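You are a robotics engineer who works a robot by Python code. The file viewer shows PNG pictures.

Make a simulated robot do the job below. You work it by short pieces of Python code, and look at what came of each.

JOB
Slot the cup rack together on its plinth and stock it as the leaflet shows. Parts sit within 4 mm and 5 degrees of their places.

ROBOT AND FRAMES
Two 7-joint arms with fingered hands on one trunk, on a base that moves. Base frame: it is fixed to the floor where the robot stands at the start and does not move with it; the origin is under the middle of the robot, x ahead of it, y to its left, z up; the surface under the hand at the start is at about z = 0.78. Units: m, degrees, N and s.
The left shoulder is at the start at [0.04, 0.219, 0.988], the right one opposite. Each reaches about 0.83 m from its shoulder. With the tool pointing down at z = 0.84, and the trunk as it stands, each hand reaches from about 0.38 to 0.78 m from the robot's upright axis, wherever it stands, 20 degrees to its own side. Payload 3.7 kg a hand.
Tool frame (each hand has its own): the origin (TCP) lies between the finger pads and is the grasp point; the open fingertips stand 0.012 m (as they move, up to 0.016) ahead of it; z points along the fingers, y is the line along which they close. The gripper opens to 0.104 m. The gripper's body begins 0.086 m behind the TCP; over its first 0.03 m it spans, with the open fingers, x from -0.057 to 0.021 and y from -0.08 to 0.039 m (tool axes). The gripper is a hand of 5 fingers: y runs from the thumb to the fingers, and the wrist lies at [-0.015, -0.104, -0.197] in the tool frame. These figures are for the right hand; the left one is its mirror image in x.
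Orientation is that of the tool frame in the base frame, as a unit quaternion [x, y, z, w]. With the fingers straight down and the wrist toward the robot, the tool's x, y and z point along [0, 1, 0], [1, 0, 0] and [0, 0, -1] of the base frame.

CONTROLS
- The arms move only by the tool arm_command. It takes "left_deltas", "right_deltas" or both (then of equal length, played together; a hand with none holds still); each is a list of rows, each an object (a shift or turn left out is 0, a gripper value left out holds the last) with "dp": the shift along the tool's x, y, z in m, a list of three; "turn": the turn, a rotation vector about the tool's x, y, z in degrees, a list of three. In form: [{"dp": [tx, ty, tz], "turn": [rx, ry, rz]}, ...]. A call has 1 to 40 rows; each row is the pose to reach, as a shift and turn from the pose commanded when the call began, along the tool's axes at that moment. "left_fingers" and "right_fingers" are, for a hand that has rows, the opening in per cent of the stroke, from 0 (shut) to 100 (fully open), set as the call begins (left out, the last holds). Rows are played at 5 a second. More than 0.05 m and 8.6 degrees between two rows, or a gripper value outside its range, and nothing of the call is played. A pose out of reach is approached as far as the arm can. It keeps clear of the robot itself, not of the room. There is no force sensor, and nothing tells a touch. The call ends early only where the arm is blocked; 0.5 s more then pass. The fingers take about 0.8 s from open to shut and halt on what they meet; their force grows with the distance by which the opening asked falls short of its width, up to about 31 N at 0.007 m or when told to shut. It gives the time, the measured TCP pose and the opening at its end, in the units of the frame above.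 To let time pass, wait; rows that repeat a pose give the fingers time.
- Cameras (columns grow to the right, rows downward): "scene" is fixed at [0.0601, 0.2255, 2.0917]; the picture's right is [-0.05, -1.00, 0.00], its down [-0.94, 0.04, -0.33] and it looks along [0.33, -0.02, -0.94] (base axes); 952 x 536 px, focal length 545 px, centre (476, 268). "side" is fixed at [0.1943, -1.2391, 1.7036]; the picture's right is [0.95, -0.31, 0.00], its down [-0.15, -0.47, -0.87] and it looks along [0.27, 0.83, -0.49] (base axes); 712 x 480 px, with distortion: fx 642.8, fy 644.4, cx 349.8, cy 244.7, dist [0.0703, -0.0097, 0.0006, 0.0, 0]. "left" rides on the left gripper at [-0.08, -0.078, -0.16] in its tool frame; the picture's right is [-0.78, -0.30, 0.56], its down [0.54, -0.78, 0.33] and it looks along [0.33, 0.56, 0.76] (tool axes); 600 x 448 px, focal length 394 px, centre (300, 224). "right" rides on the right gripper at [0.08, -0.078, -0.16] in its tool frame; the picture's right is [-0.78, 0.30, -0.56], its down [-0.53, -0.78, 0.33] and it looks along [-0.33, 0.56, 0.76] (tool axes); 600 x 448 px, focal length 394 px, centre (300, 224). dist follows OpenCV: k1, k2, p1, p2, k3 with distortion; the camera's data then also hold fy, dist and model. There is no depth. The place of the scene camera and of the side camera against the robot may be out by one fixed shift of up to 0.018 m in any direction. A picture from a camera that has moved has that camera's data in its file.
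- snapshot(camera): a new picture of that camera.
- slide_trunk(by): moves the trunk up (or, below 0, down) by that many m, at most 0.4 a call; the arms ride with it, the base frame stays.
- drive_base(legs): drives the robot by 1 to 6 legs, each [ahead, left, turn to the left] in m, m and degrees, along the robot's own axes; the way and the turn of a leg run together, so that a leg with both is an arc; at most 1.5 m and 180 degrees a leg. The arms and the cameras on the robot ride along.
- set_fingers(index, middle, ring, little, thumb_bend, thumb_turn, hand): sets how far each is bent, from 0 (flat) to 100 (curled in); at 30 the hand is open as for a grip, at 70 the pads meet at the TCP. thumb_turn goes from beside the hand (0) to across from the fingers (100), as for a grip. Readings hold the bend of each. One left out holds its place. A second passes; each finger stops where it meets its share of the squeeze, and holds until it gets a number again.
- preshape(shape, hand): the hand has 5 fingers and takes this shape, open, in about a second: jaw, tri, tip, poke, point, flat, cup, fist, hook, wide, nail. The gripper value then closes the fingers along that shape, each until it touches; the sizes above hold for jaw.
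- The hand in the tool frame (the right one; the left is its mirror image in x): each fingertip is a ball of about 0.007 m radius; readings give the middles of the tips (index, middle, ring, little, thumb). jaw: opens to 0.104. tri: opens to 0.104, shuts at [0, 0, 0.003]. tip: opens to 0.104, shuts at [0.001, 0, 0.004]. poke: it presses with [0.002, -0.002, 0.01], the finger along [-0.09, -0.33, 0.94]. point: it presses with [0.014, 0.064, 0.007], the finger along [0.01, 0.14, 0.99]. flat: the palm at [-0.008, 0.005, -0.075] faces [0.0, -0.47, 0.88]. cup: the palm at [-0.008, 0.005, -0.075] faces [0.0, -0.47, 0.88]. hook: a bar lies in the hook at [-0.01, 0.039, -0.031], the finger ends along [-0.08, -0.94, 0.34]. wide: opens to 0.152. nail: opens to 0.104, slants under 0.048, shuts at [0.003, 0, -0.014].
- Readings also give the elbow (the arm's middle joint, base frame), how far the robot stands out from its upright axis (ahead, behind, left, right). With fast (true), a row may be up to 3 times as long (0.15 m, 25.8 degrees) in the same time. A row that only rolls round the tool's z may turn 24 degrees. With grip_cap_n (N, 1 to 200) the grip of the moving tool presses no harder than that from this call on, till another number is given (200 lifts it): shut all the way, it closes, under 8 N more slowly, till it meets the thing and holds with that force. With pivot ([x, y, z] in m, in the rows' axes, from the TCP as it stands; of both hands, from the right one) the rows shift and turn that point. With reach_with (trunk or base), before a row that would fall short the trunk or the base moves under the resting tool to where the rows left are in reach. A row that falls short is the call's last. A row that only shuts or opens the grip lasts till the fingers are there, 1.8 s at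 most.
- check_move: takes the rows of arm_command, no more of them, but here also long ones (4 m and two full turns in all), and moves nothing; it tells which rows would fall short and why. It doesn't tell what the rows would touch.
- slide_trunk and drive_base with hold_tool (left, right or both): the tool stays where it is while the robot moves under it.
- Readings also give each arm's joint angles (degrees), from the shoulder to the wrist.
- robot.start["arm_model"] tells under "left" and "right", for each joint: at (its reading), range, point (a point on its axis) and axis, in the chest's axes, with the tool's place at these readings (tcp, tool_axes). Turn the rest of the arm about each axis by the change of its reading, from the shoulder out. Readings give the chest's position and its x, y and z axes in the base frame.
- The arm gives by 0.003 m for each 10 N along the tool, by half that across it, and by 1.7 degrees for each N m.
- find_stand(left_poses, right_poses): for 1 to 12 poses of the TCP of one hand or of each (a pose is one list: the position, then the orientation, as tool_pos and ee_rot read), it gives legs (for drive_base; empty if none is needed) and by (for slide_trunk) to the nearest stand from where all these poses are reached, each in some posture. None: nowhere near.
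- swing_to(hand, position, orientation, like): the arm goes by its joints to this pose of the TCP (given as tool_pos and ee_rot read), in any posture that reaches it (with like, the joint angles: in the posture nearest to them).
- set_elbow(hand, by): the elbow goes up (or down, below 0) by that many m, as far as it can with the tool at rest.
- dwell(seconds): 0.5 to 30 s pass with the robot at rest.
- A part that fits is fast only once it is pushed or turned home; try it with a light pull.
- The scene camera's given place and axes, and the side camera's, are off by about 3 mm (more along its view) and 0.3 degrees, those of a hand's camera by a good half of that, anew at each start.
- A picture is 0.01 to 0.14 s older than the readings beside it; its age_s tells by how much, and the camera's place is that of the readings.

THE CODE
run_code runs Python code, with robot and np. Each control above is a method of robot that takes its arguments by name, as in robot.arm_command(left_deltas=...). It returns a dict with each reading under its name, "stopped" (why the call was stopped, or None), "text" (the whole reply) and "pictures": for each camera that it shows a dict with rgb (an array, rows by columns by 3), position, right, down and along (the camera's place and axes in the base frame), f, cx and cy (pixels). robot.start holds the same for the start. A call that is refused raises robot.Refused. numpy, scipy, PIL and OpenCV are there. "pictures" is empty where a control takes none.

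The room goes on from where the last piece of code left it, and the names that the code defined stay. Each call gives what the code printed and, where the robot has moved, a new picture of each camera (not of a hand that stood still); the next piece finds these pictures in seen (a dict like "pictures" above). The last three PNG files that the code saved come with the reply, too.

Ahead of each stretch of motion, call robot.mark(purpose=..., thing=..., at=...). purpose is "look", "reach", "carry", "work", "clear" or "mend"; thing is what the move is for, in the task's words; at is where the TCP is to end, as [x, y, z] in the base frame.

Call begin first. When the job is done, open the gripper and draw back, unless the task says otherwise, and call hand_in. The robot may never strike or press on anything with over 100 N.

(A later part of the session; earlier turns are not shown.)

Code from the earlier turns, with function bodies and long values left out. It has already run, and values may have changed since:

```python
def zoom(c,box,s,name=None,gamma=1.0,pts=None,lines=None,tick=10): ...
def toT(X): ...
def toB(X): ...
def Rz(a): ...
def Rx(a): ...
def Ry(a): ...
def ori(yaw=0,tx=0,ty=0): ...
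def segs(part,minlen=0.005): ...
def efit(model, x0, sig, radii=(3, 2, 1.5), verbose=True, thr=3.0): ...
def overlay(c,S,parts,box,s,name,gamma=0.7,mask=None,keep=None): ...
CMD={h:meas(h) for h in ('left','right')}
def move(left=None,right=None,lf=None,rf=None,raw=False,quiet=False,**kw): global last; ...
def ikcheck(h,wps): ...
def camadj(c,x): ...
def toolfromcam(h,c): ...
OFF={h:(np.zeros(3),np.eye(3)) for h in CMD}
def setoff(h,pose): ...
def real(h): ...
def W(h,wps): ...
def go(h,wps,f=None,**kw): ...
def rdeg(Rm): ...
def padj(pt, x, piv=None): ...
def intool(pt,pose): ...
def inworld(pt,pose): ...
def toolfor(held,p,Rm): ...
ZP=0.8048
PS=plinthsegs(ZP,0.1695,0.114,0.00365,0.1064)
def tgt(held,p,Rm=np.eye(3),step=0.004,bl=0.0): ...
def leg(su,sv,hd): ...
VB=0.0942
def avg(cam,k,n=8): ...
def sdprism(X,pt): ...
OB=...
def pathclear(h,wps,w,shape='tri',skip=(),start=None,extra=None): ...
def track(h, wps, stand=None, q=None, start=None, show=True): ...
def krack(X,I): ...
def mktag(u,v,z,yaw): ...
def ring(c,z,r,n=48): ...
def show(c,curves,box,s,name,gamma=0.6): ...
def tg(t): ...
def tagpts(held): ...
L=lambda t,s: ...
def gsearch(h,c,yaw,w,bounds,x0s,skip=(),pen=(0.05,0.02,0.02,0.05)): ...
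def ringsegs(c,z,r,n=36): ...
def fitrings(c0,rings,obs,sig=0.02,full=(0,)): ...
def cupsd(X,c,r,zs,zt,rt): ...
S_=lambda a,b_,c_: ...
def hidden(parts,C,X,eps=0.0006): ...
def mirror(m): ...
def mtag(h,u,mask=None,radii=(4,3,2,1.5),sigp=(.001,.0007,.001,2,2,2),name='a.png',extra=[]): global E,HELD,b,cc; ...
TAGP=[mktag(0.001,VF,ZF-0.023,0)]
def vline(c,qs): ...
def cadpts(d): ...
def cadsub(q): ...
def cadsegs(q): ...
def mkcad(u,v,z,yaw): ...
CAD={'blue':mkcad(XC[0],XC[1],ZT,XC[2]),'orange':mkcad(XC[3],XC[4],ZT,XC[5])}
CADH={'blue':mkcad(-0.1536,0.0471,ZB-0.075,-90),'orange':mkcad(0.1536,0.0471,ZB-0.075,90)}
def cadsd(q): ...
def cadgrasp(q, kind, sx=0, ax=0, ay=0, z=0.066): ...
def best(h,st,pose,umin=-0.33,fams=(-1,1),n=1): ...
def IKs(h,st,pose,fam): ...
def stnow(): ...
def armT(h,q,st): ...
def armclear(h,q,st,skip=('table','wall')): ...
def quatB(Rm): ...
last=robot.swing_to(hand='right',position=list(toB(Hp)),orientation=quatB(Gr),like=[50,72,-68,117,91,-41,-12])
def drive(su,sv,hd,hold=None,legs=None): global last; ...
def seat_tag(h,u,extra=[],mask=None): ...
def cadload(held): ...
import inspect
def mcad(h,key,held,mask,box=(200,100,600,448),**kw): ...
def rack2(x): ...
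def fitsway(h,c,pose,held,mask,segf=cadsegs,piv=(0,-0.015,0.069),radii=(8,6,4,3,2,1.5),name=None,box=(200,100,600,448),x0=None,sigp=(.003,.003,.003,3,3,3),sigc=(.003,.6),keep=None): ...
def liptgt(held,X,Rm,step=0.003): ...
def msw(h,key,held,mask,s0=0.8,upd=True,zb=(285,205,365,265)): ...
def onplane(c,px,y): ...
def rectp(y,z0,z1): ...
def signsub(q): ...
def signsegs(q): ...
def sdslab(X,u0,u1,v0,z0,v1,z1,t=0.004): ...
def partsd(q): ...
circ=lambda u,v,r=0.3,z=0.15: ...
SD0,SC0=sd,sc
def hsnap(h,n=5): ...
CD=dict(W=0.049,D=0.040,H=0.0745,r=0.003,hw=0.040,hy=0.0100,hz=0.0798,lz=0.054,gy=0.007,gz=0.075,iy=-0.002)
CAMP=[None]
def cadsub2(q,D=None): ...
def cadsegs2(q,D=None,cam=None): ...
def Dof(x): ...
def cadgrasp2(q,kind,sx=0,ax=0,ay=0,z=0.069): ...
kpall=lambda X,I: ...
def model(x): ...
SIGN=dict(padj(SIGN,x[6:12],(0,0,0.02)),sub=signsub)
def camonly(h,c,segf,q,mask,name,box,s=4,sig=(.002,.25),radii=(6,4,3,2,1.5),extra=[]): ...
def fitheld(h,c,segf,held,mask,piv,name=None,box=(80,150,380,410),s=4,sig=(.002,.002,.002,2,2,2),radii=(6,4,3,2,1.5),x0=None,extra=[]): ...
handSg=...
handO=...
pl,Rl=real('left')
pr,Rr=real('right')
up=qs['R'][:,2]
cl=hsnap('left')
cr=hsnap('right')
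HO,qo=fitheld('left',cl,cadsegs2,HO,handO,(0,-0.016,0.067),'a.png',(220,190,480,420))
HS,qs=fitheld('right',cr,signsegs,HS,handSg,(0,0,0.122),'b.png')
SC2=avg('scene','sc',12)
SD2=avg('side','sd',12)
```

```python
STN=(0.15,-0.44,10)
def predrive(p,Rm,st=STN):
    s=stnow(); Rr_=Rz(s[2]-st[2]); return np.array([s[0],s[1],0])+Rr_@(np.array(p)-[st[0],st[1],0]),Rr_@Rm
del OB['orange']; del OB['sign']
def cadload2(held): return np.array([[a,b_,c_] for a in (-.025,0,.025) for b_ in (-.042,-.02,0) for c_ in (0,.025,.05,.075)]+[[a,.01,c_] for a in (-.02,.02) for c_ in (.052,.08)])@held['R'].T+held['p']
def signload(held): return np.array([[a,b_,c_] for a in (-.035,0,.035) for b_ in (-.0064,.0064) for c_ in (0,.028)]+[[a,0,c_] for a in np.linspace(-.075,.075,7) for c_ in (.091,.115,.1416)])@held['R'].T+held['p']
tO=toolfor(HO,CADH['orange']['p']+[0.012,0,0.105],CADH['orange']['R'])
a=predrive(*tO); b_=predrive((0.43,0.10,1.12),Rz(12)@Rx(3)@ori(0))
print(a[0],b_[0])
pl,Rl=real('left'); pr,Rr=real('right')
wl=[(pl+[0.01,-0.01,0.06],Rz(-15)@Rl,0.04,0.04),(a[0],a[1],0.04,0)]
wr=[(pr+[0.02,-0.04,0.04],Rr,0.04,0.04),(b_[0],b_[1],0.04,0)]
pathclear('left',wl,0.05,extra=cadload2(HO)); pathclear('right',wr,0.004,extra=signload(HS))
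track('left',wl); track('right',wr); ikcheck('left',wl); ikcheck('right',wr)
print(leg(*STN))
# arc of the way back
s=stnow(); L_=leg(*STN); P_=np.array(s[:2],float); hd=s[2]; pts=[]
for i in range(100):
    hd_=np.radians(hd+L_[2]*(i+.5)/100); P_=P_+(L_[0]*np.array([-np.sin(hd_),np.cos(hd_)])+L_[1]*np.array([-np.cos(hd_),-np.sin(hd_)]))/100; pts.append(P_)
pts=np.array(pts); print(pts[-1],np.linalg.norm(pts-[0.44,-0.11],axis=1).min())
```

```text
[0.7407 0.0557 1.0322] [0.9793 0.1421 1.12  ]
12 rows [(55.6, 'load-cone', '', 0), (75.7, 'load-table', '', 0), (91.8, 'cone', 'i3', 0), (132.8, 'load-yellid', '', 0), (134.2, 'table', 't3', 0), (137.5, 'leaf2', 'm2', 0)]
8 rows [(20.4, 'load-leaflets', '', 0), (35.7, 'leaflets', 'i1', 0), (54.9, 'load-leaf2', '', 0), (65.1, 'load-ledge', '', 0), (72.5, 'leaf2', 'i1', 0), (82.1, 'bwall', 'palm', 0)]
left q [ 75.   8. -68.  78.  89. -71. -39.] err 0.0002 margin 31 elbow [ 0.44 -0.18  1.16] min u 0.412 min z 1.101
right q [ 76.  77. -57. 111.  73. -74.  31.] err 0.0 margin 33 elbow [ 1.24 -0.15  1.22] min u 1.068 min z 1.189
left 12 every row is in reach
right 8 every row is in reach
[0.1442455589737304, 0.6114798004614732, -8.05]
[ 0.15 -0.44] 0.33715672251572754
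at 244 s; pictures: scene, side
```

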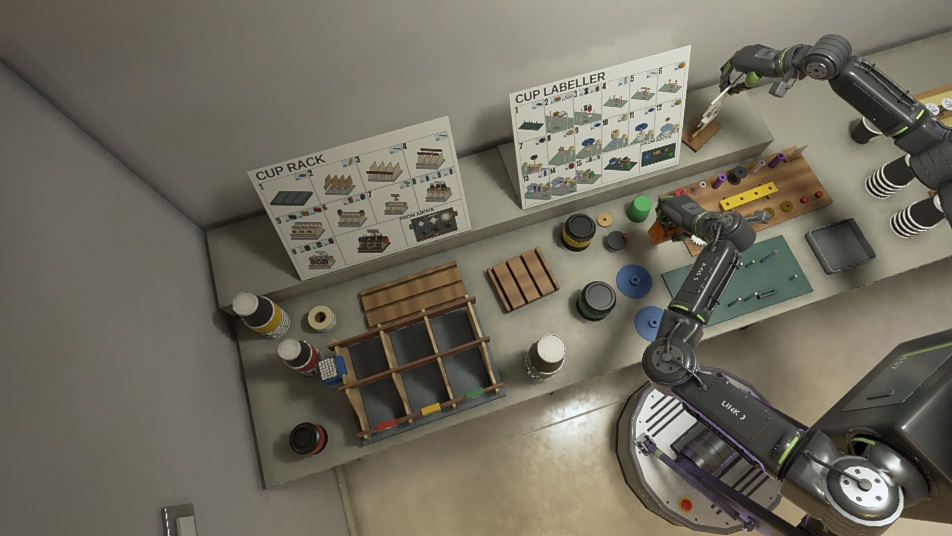

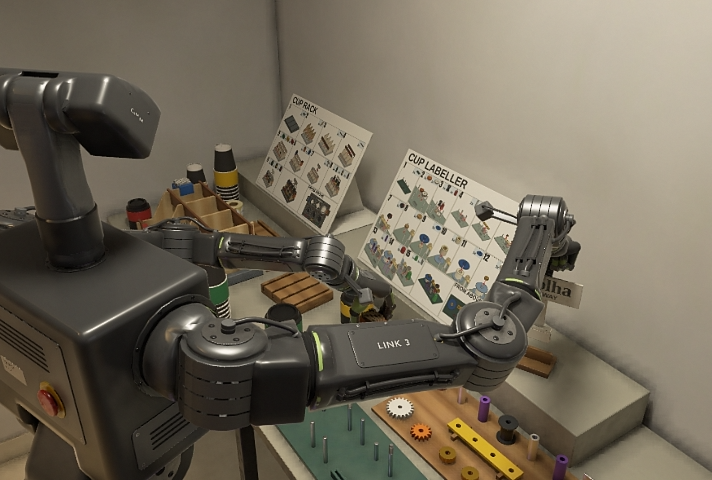

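```python
move(left=W('left',wl),right=W('right',wr))
if not last['stopped']:
    drive(0.15,-0.443,10)
    OFF['left']=(np.array([0.001,-0.0005,0.0015]),np.eye(3)); OFF['right']=(np.array([0.0025,0.001,-0.0024]),np.eye(3))
    print(real('left')[0],real('right')[0])
```

```text
rows 12
t 246.6 stopped None
left p [0.738  0.0575 1.0316] err mm [4.2 0.9 0.2] deg [ 0.08 -0.12 -0.34] w 0.0443 bend [53.0, 53.0, 100.0, 100.0, 52.0, 100.0] q [ 74.   8. -67.  79.  88. -71. -39.] elb [ 0.43 -0.18  1.15]
right p [0.9794 0.1382 1.1244] err mm [ 0.5  0.7 -0.2] deg [0.14 0.18 0.41] w 0.0 bend [70.0, 70.0, 100.0, 100.0, 70.0, 100.0] q [ 77.  79. -58. 113.  74. -75.  32.] elb [ 1.24 -0.15  1.22]
None [ 0.1438 -0.4458 10.45    0.2418]
t 250.3 stopped None
left p [0.1762 0.0439 1.0297] err mm [0. 0. 0.] deg [0. 0. 0.] w 0.0443 bend [53.0, 53.0, 100.0, 100.0, 52.0, 100.0] q [ 75.   8. -67.  79.  88. -72. -39.] elb [-0.15 -0.15  1.15]
right p [0.4272 0.0879 1.1243] err mm [0. 0. 0.] deg [0. 0. 0.] w 0.0 bend [70.0, 70.0, 100.0, 100.0, 70.0, 100.0] q [ 77.  79. -58. 113.  74. -75.  33.] elb [ 0.64 -0.23  1.22]
[0.1772 0.0434 1.0312] [0.4297 0.0889 1.1219]
at 250 s; pictures: scene, right, left, side
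```

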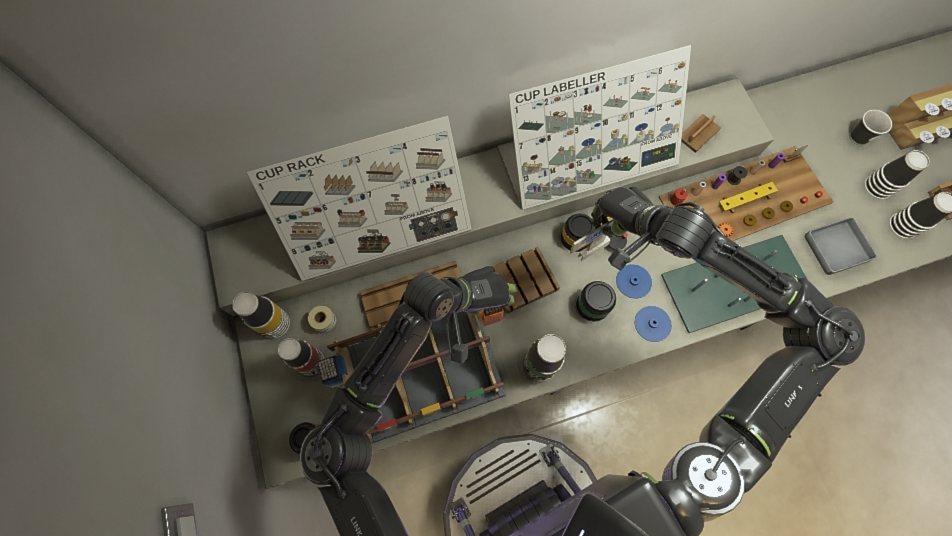

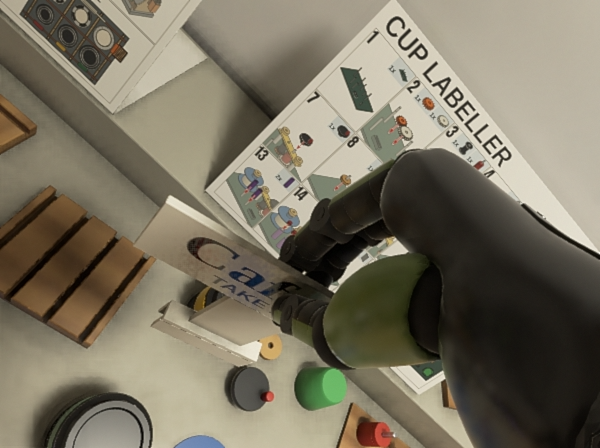

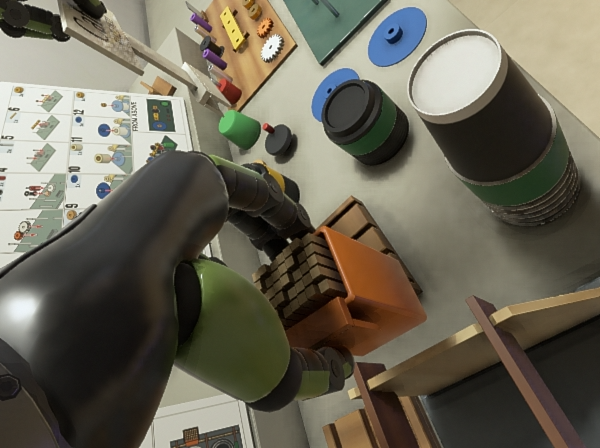

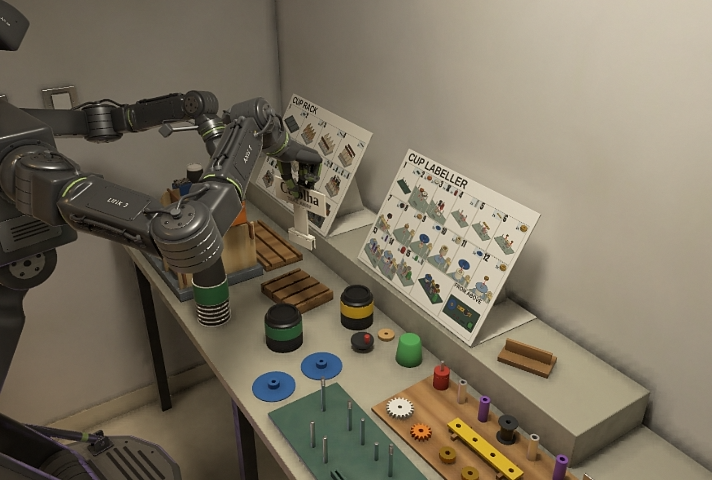

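```python
cl=hsnap('left'); CLG=cl
CAMP[0]=toT(cl['position'])
show(cl,list(cadsegs2(inworld(HO,real('left'))))+[s for p in rack2(np.r_[-0.6*np.ones(4),-0.0004,-0.0012,-0.0012]) for s in segs(p)]+list(PS[:4]),(240,200,600,448),3,'a.png',0.6)
```

```text
at 250 s; pictures: a.png
```

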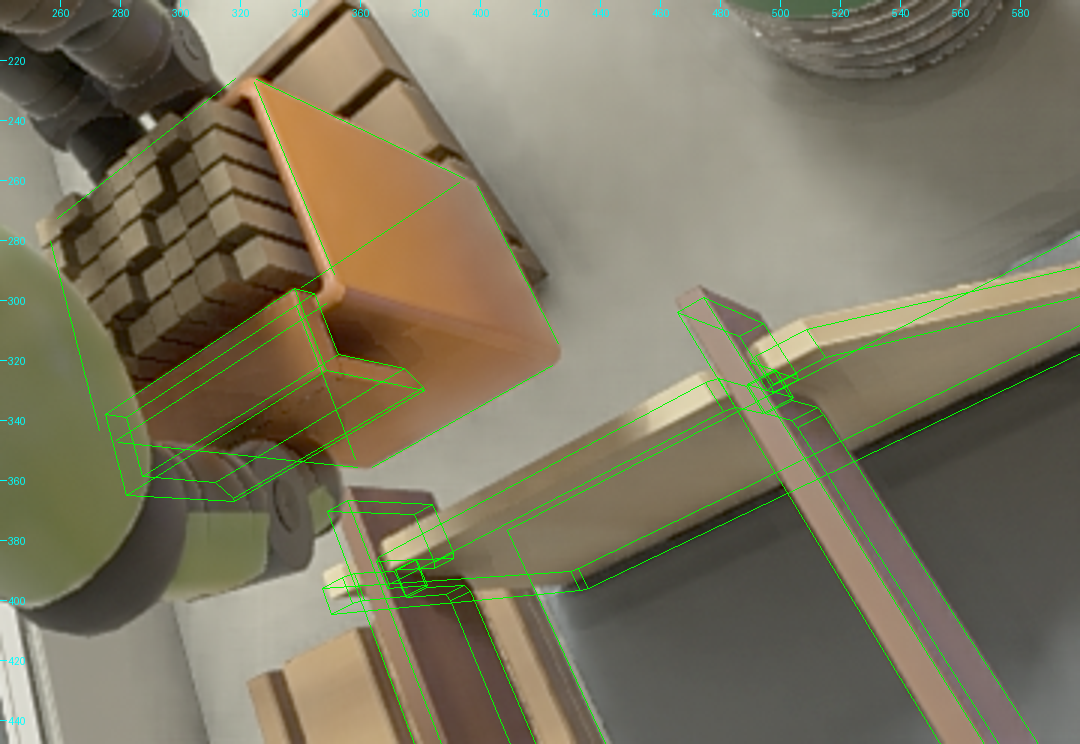

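```python
LIPC=np.array([0,CD['hy'],CD['lz']])
def mo(held,s0=-0.3,upd=True,zb=(330,290,410,350),sigp=(.0005,.0005,.0005,1,1,1),mask=None,sigc=(.003,.3)):
    c=hsnap('left',4); CAMP[0]=toT(c['position'])
    F=fitsway('left',c,real('left'),held,mask or handO,segf=cadsegs2,name='a.png',x0=np.r_[np.zeros(12),s0,np.zeros(7)],sigp=sigp,sigc=sigc,piv=(0,-0.016,0.067),box=(240,140,600,448))
    b_=F[1]; S=segs(F[4][3]).reshape(-1,3); S=S[S[:,2]>0.93]
    zt=(0.9312-b_['p'][2])
    print('origin',np.round((b_['p']-CADH['orange']['p'])*1000,1),'rot',rdeg(b_['R']@CADH['orange']['R'].T),'lip',np.round(b_['p']+b_['R']@LIPC,4),'back at divider top',np.round(b_['p']+b_['R']@[0,0,zt],4),'divider',np.round([S[:,0].min(),S[:,0].max()],4))
    zoom(c,zb,14,'b.png',0.5,tick=5)
    if upd: setoff('left',F[3])
    return F
G0=mo(HO,-0.6)
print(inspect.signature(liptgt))
Rt=Ry(-1.5)@CADH['orange']['R']
wps=[liptgt(G0[0],(0.1430+0.007,0.0471,0.9312+0.045),Rt,0.02)[:3]+(0.01,),liptgt(G0[0],(0.1430+0.002,0.0471,0.9312+0.006),Rt,0.012)]
pathclear('left',wps,0.05,extra=cadload2(G0[0])); track('left',wps)
```

```text
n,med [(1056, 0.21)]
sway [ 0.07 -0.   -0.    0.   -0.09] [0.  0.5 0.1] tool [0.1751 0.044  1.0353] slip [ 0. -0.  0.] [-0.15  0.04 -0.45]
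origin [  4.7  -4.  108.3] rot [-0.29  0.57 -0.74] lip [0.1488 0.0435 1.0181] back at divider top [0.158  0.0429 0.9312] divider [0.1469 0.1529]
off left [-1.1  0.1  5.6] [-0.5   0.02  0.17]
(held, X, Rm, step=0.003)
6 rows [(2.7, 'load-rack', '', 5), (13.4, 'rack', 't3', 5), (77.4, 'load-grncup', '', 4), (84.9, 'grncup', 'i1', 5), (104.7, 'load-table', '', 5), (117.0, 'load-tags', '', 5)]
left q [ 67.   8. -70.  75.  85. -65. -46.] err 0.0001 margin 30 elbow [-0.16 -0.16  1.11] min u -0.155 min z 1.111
at 250 s; pictures: a.png, b.png
```

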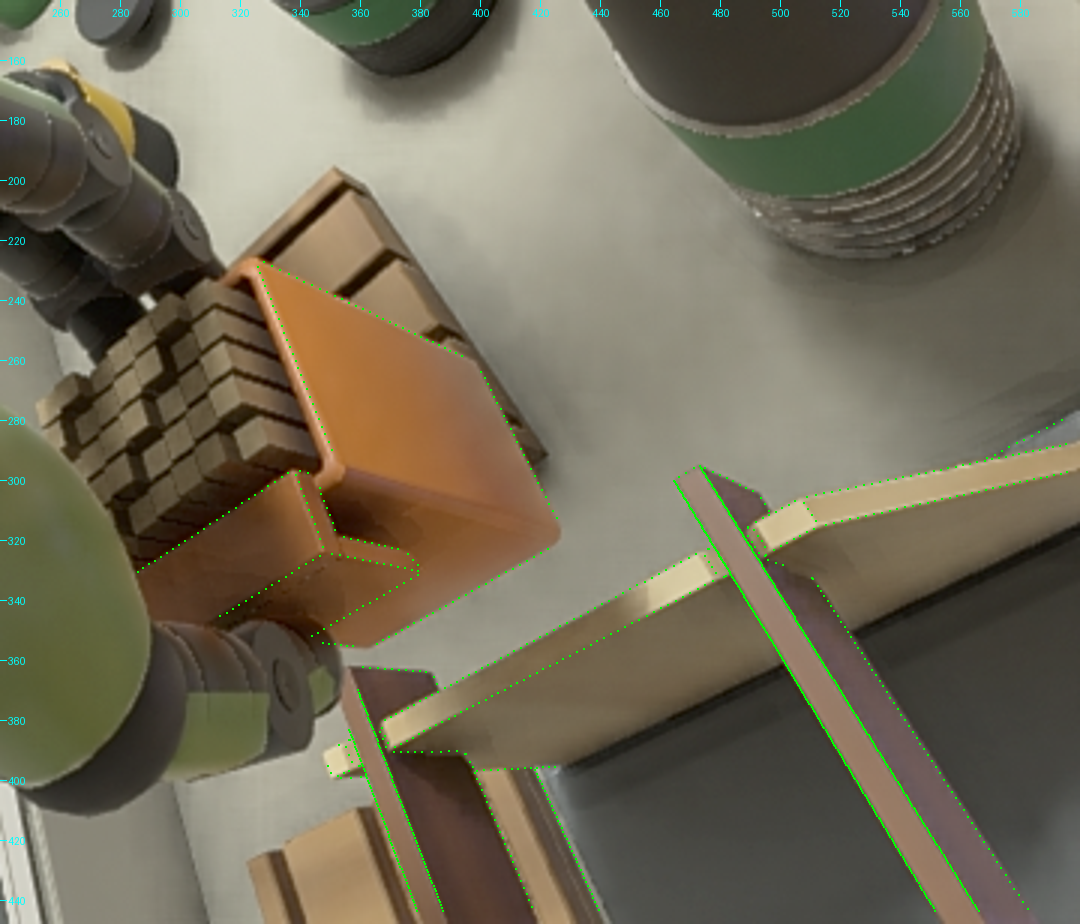

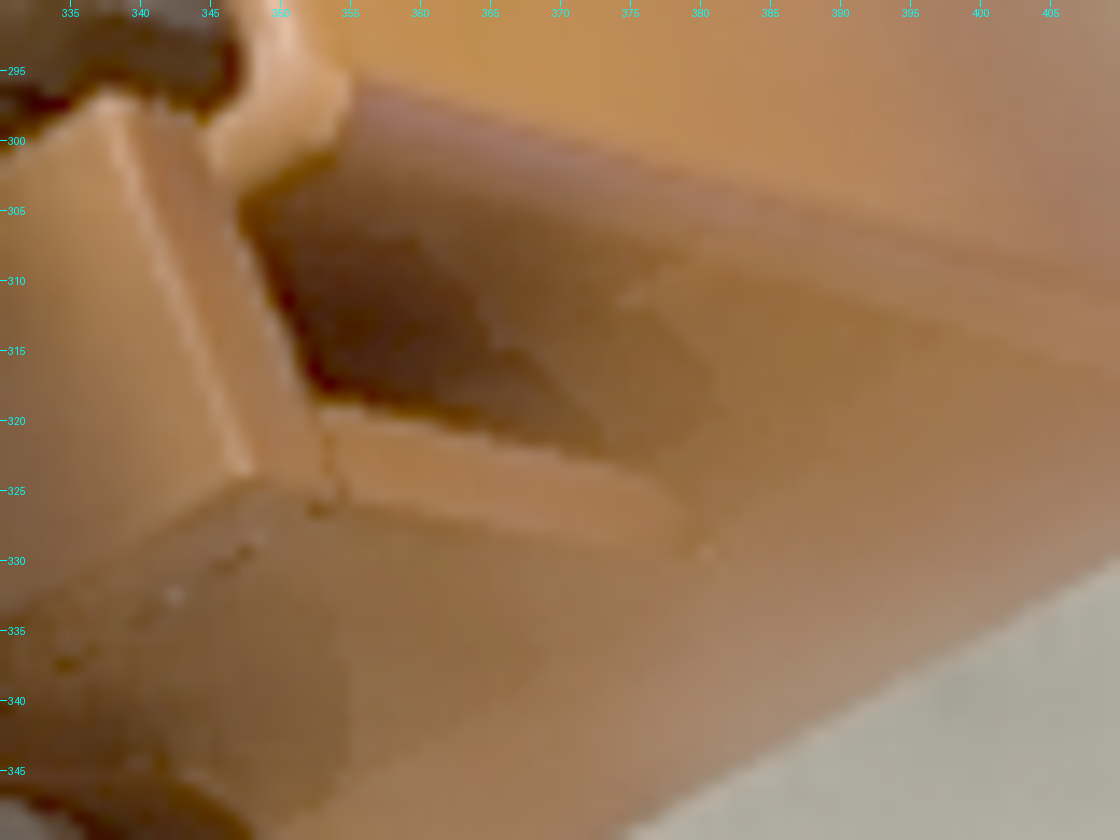

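```python
def rksw(s): return rack2(np.r_[s*np.ones(4),np.radians(s)*np.array([0.04,0.114,0.114])])
def model(x):
    cc=camadj(SC2,np.r_[x[:3],0,0,x[4]]); rk=rksw(x[3]); S=np.concatenate([segs(p) for p in rk]+[PS[:4]])
    return [(cc,S,rk+TAGP+cadsub2(CADH['blue']),[],lambda X,I:X[:,2]>ZP-0.0003)]
x,sdv=efit(model,np.zeros(5),[.002,.002,.002,1,.1],radii=(2,1.5,1.5)); print(np.round(x[:3]*1000,1),x[3:],sdv)
overlay(*model(x)[0][:3],(320,280,520,460),6,'a.png',keep=model(x)[0][4])
```

```text
n,med [(672, 0.19)]
[-0.4 -2.5 -0.7] [-0.1432 -0.0506] [0.0003 0.0002 0.0008 0.1423 0.0426]
at 250 s; pictures: a.png
```

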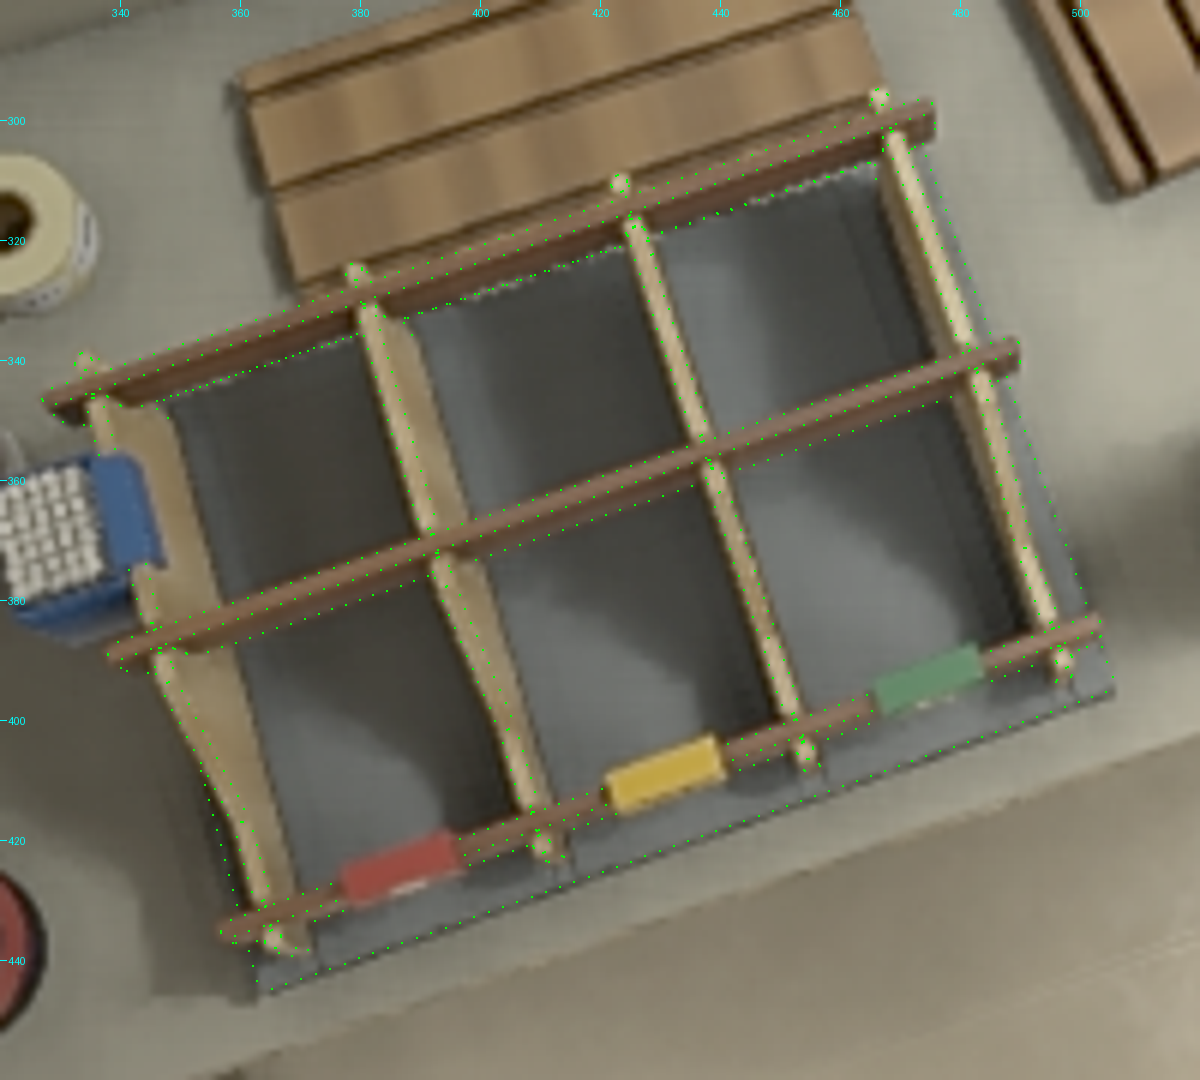

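```python
wps=[liptgt(G0[0],(0.1430+0.007,0.0471,0.9312+0.05),Rt,0.02)[:3]+(0.01,),liptgt(G0[0],(0.1430+0.002,0.0471,0.9312+0.009),Rt,0.012)]
robot.mark(purpose='carry',thing='orange caddy',at=list(map(float,toB(toolfor(G0[0],CADH['orange']['p'],CADH['orange']['R'])[0]))))
go('left',wps)
G1=mo(G0[0],0.0)
```

```text
rows 6
t 252.0 stopped None
left p [0.1692 0.0471 0.9542] err mm [-2.5 -0.6  1.4] deg [ 0.05 -0.35  0.3 ] w 0.0443 bend [53.0, 53.0, 100.0, 100.0, 52.0, 100.0] q [ 66.   9. -69.  77.  84. -64. -45.] elb [-0.16 -0.17  1.11]
n,med [(444, 0.21)]
sway [ 0.33 -0.   -0.    0.   -0.03] [ 0.   0.2 -0. ] tool [0.1712 0.0472 0.9559] slip [0.  0.6 0.3] [-0.74 -0.71  0.91]
origin [ 4.3 -0.4 28.5] rot [-0.05 -2.26  1.23] lip [0.1458 0.0465 0.9378] back at divider top [0.1561 0.0467 0.9312] divider [0.1477 0.1537]
off left [-0.5 -0.6  3.1] [ 0.17 -0.03  0.49]
at 252 s; pictures: scene, left, side, a.png, b.png
```

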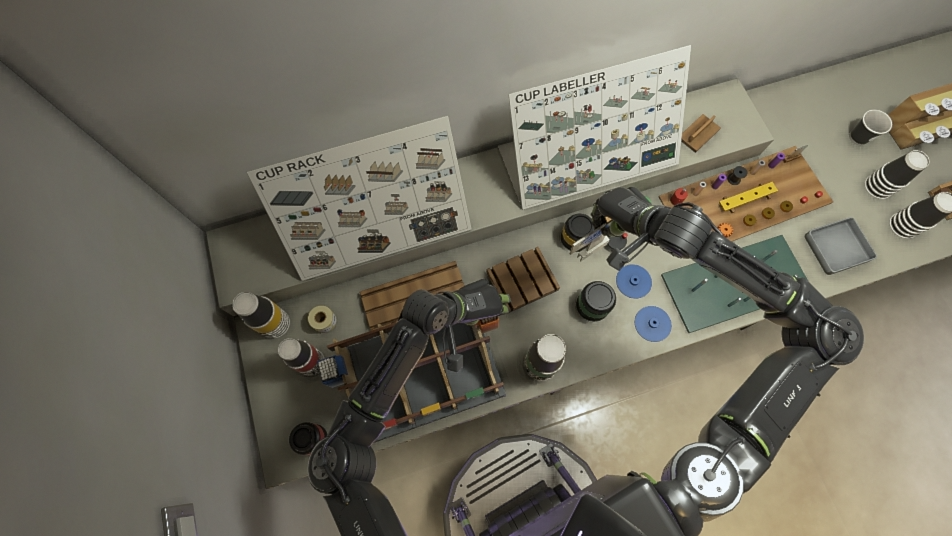

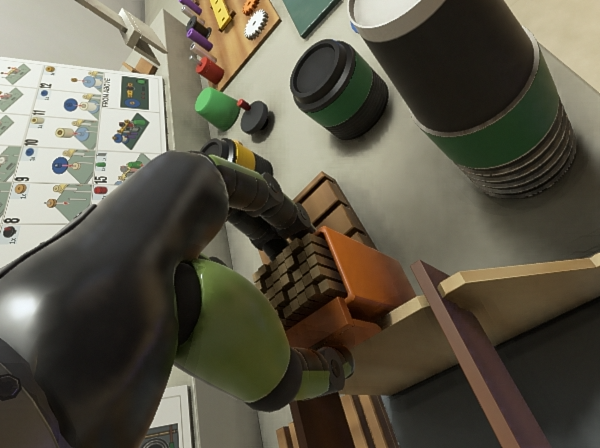

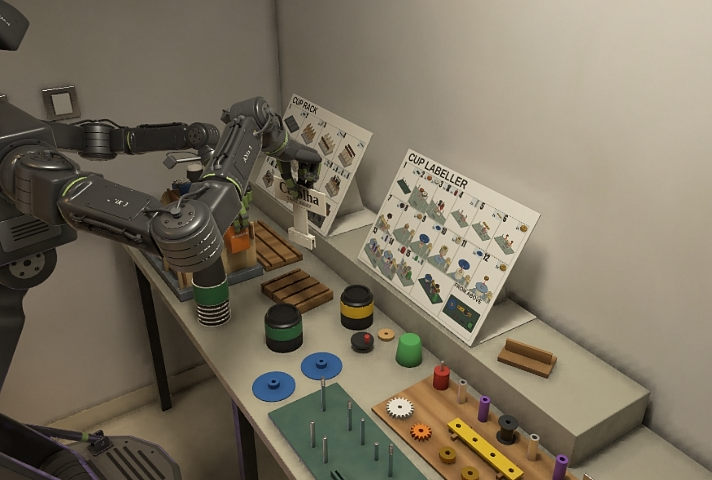

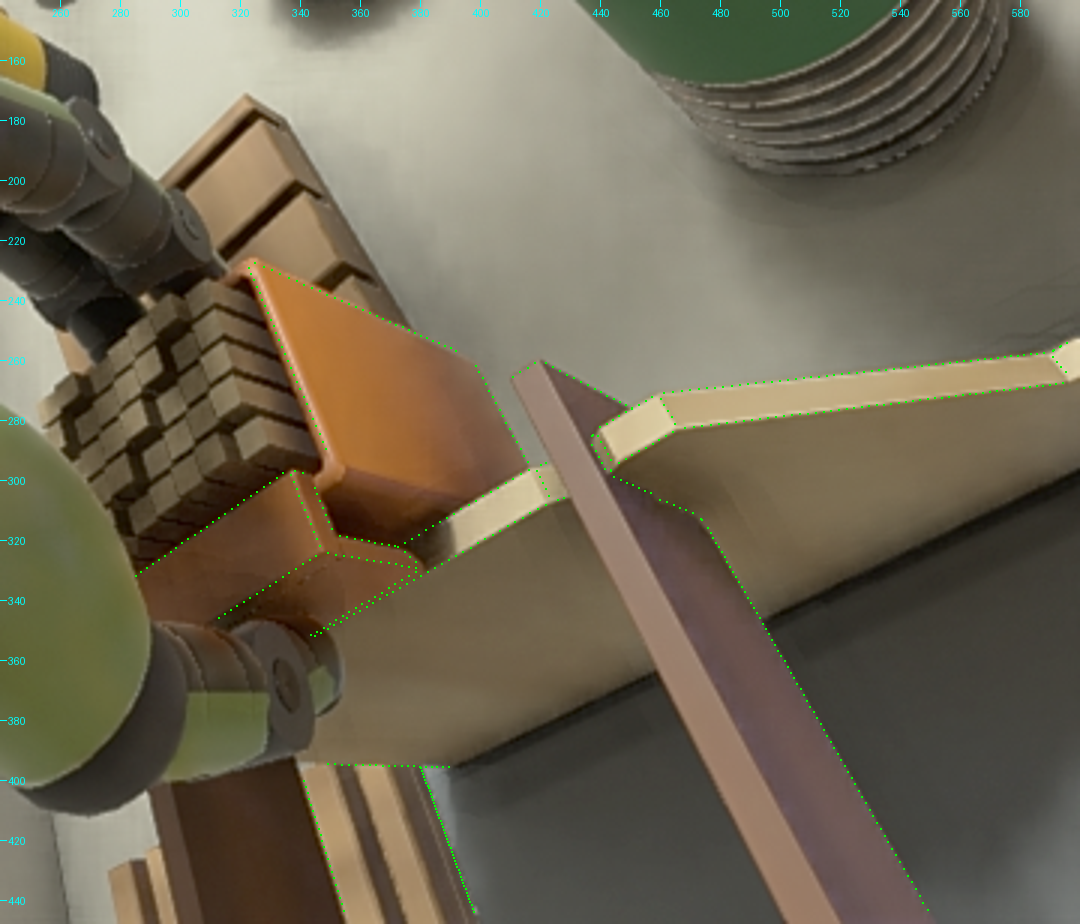

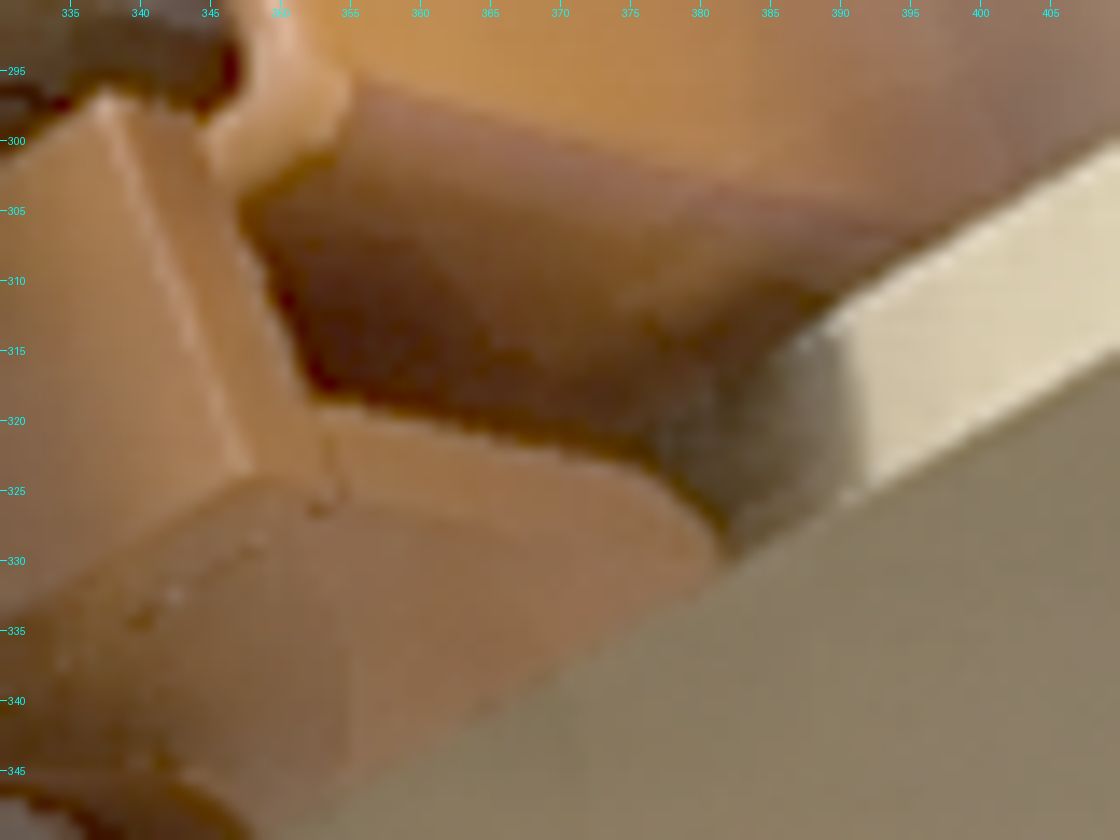

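```python
HO=G0[0]; q=inworld(HO,real('left')); print(rdeg(q['R']@CADH['orange']['R'].T),q['p']+q['R']@[0,0,0.046],q['p']+q['R']@LIPC)
def backtgt(held,u,dz,tilt,step=0.003,bl=0.0):
    Rm=Ry(tilt)@CADH['orange']['R']; zl=CD['gz']-dz
    return tgt(held,np.array([u,0.0471,0.9312])-Rm@[0,0,zl],Rm,step,bl)
go('left',[backtgt(HO,0.1524,0.0265,-1.6),backtgt(HO,0.1524,0.0145,-1.5)])
G2=mo(HO,-0.2,sigp=(.0005,.0005,.0005,.4,.4,.4))
```

```text
[ 0.68 -1.54  0.31] [0.1558 0.0466 0.9312] [0.1456 0.0465 0.9377]
rows 6
t 253.7 stopped None
left p [0.1674 0.0467 0.9409] err mm [-1.3 -1.7  2. ] deg [ 0.19 -0.17  0.04] w 0.0443 bend [53.0, 53.0, 100.0, 100.0, 52.0, 100.0] q [ 65.   9. -69.  75.  84. -64. -47.] elb [-0.16 -0.17  1.1 ]
n,med [(428, 0.18)]
sway [-0.9 -0.   0.  -0.  -0.1] [ 0.   0.5 -0. ] tool [0.1678 0.0477 0.9422] slip [-0.  -0.  -0.1] [-0.06  0.31  0.18]
origin [-0.4  0.1 14.6] rot [ 0.17 -1.14 -0.03] lip [0.1421 0.0471 0.9241] back at divider top [0.152  0.047  0.9312] divider [0.1447 0.1507]
off left [-0.9 -0.7  3.2] [0.39 0.02 0.29]
at 254 s; pictures: scene, left, side, a.png, b.png
```

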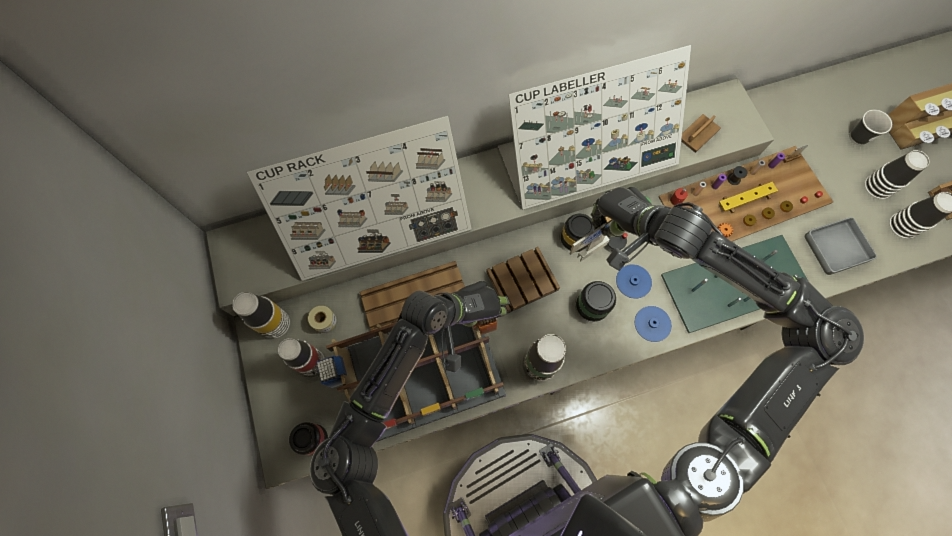

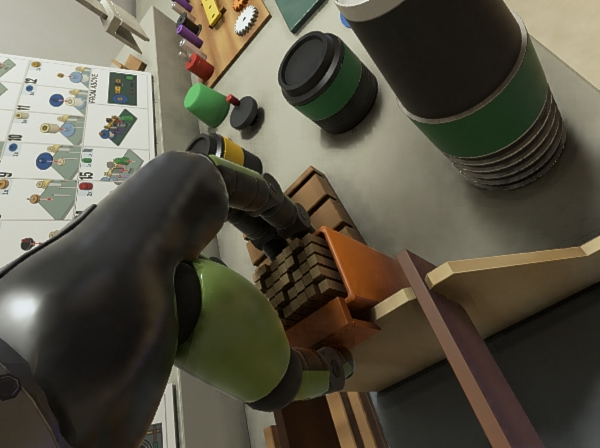

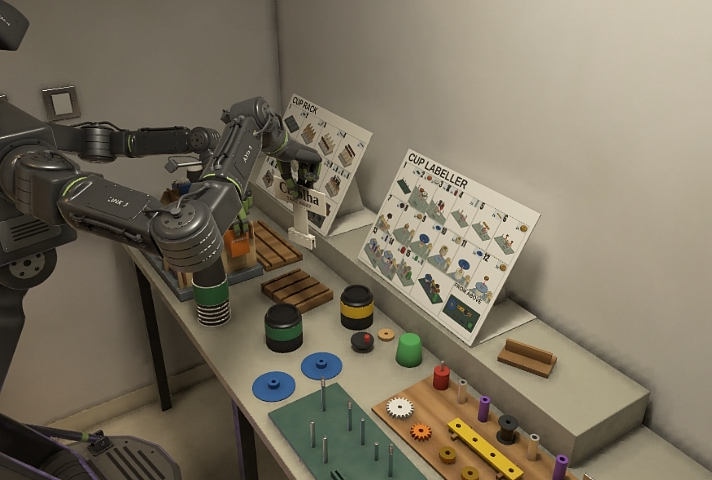

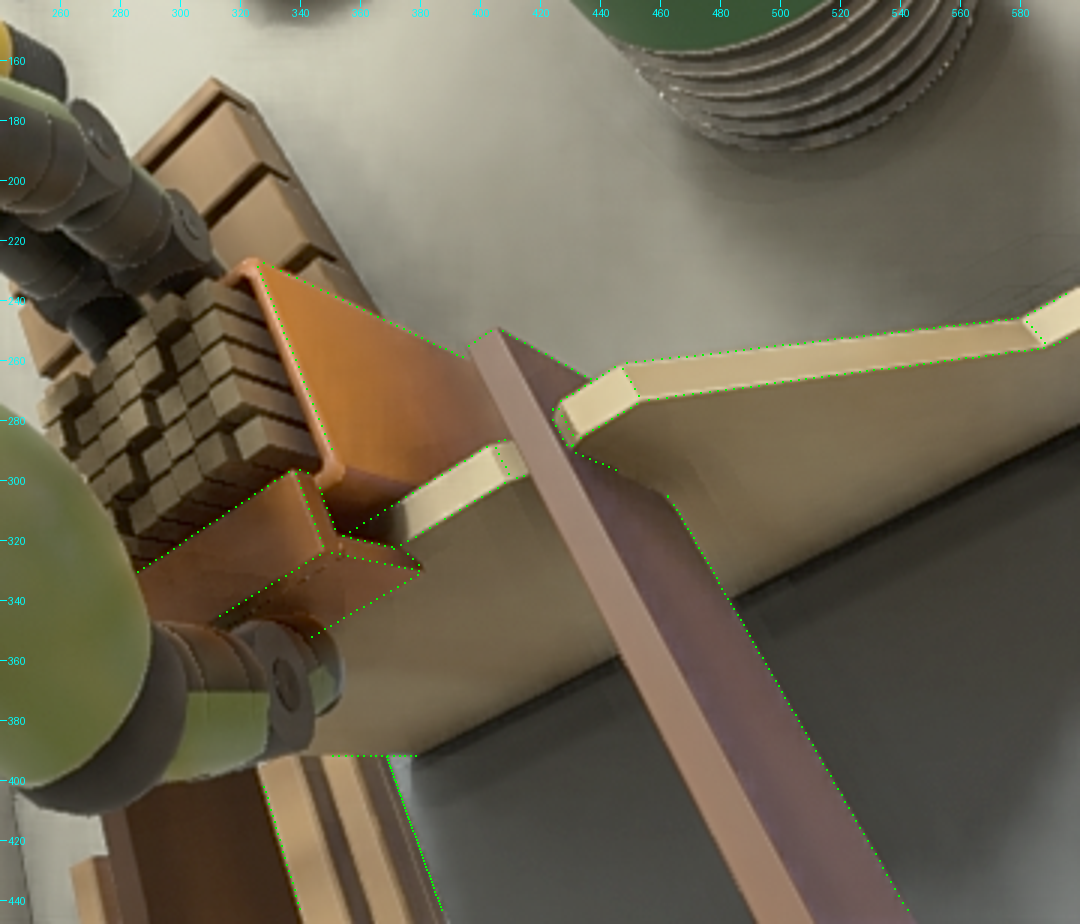

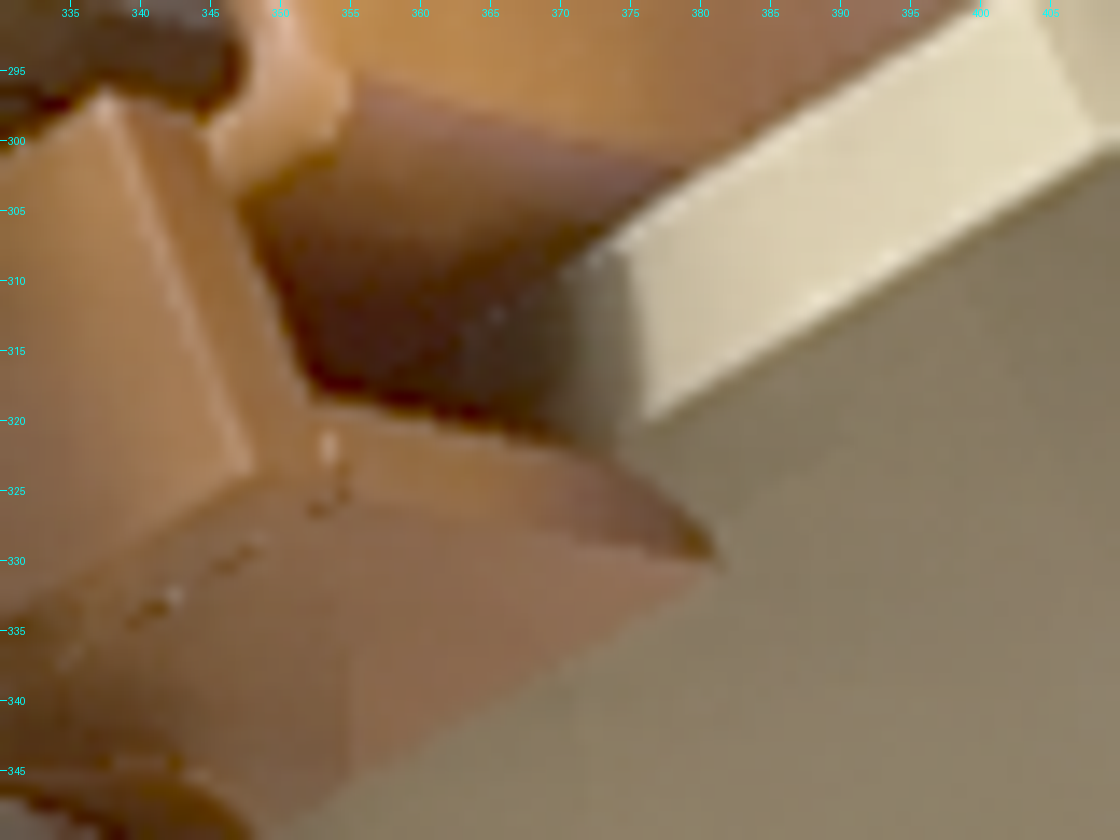

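```python
go('left',[backtgt(HO,0.1534,0.007,-1.1,0.004),backtgt(HO,0.1542,-0.0003,-0.6,0.004)])
G3=mo(HO,0.0,sigp=(.0007,.0007,.001,.5,.5,.5))
```

```text
rows 4
t 254.8 stopped None
left p [0.1686 0.0479 0.9258] err mm [-2.5 -0.6  2. ] deg [ 0.15 -0.31  0.21] w 0.044 bend [53.0, 53.0, 100.0, 100.0, 52.0, 100.0] q [ 64.   8. -70.  74.  84. -64. -48.] elb [-0.16 -0.17  1.1 ]
n,med [(443, 0.18)]
sway [-0.24  0.    0.   -0.   -0.06] [-0.   0.3  0. ] tool [0.1694 0.0482 0.9282] slip [-0.2  0.8  0.7] [ 0.03 -0.27  0.46]
origin [0.6 0.8 1.5] rot [-0.13 -0.88  0.56] lip [0.1434 0.048  0.9111] back at divider top [0.1531 0.0481 0.9312] divider [0.1463 0.1523]
off left [-1.7 -0.3  4.4] [0.23 0.01 0.38]
at 255 s; pictures: scene, left, side, a.png, b.png
```

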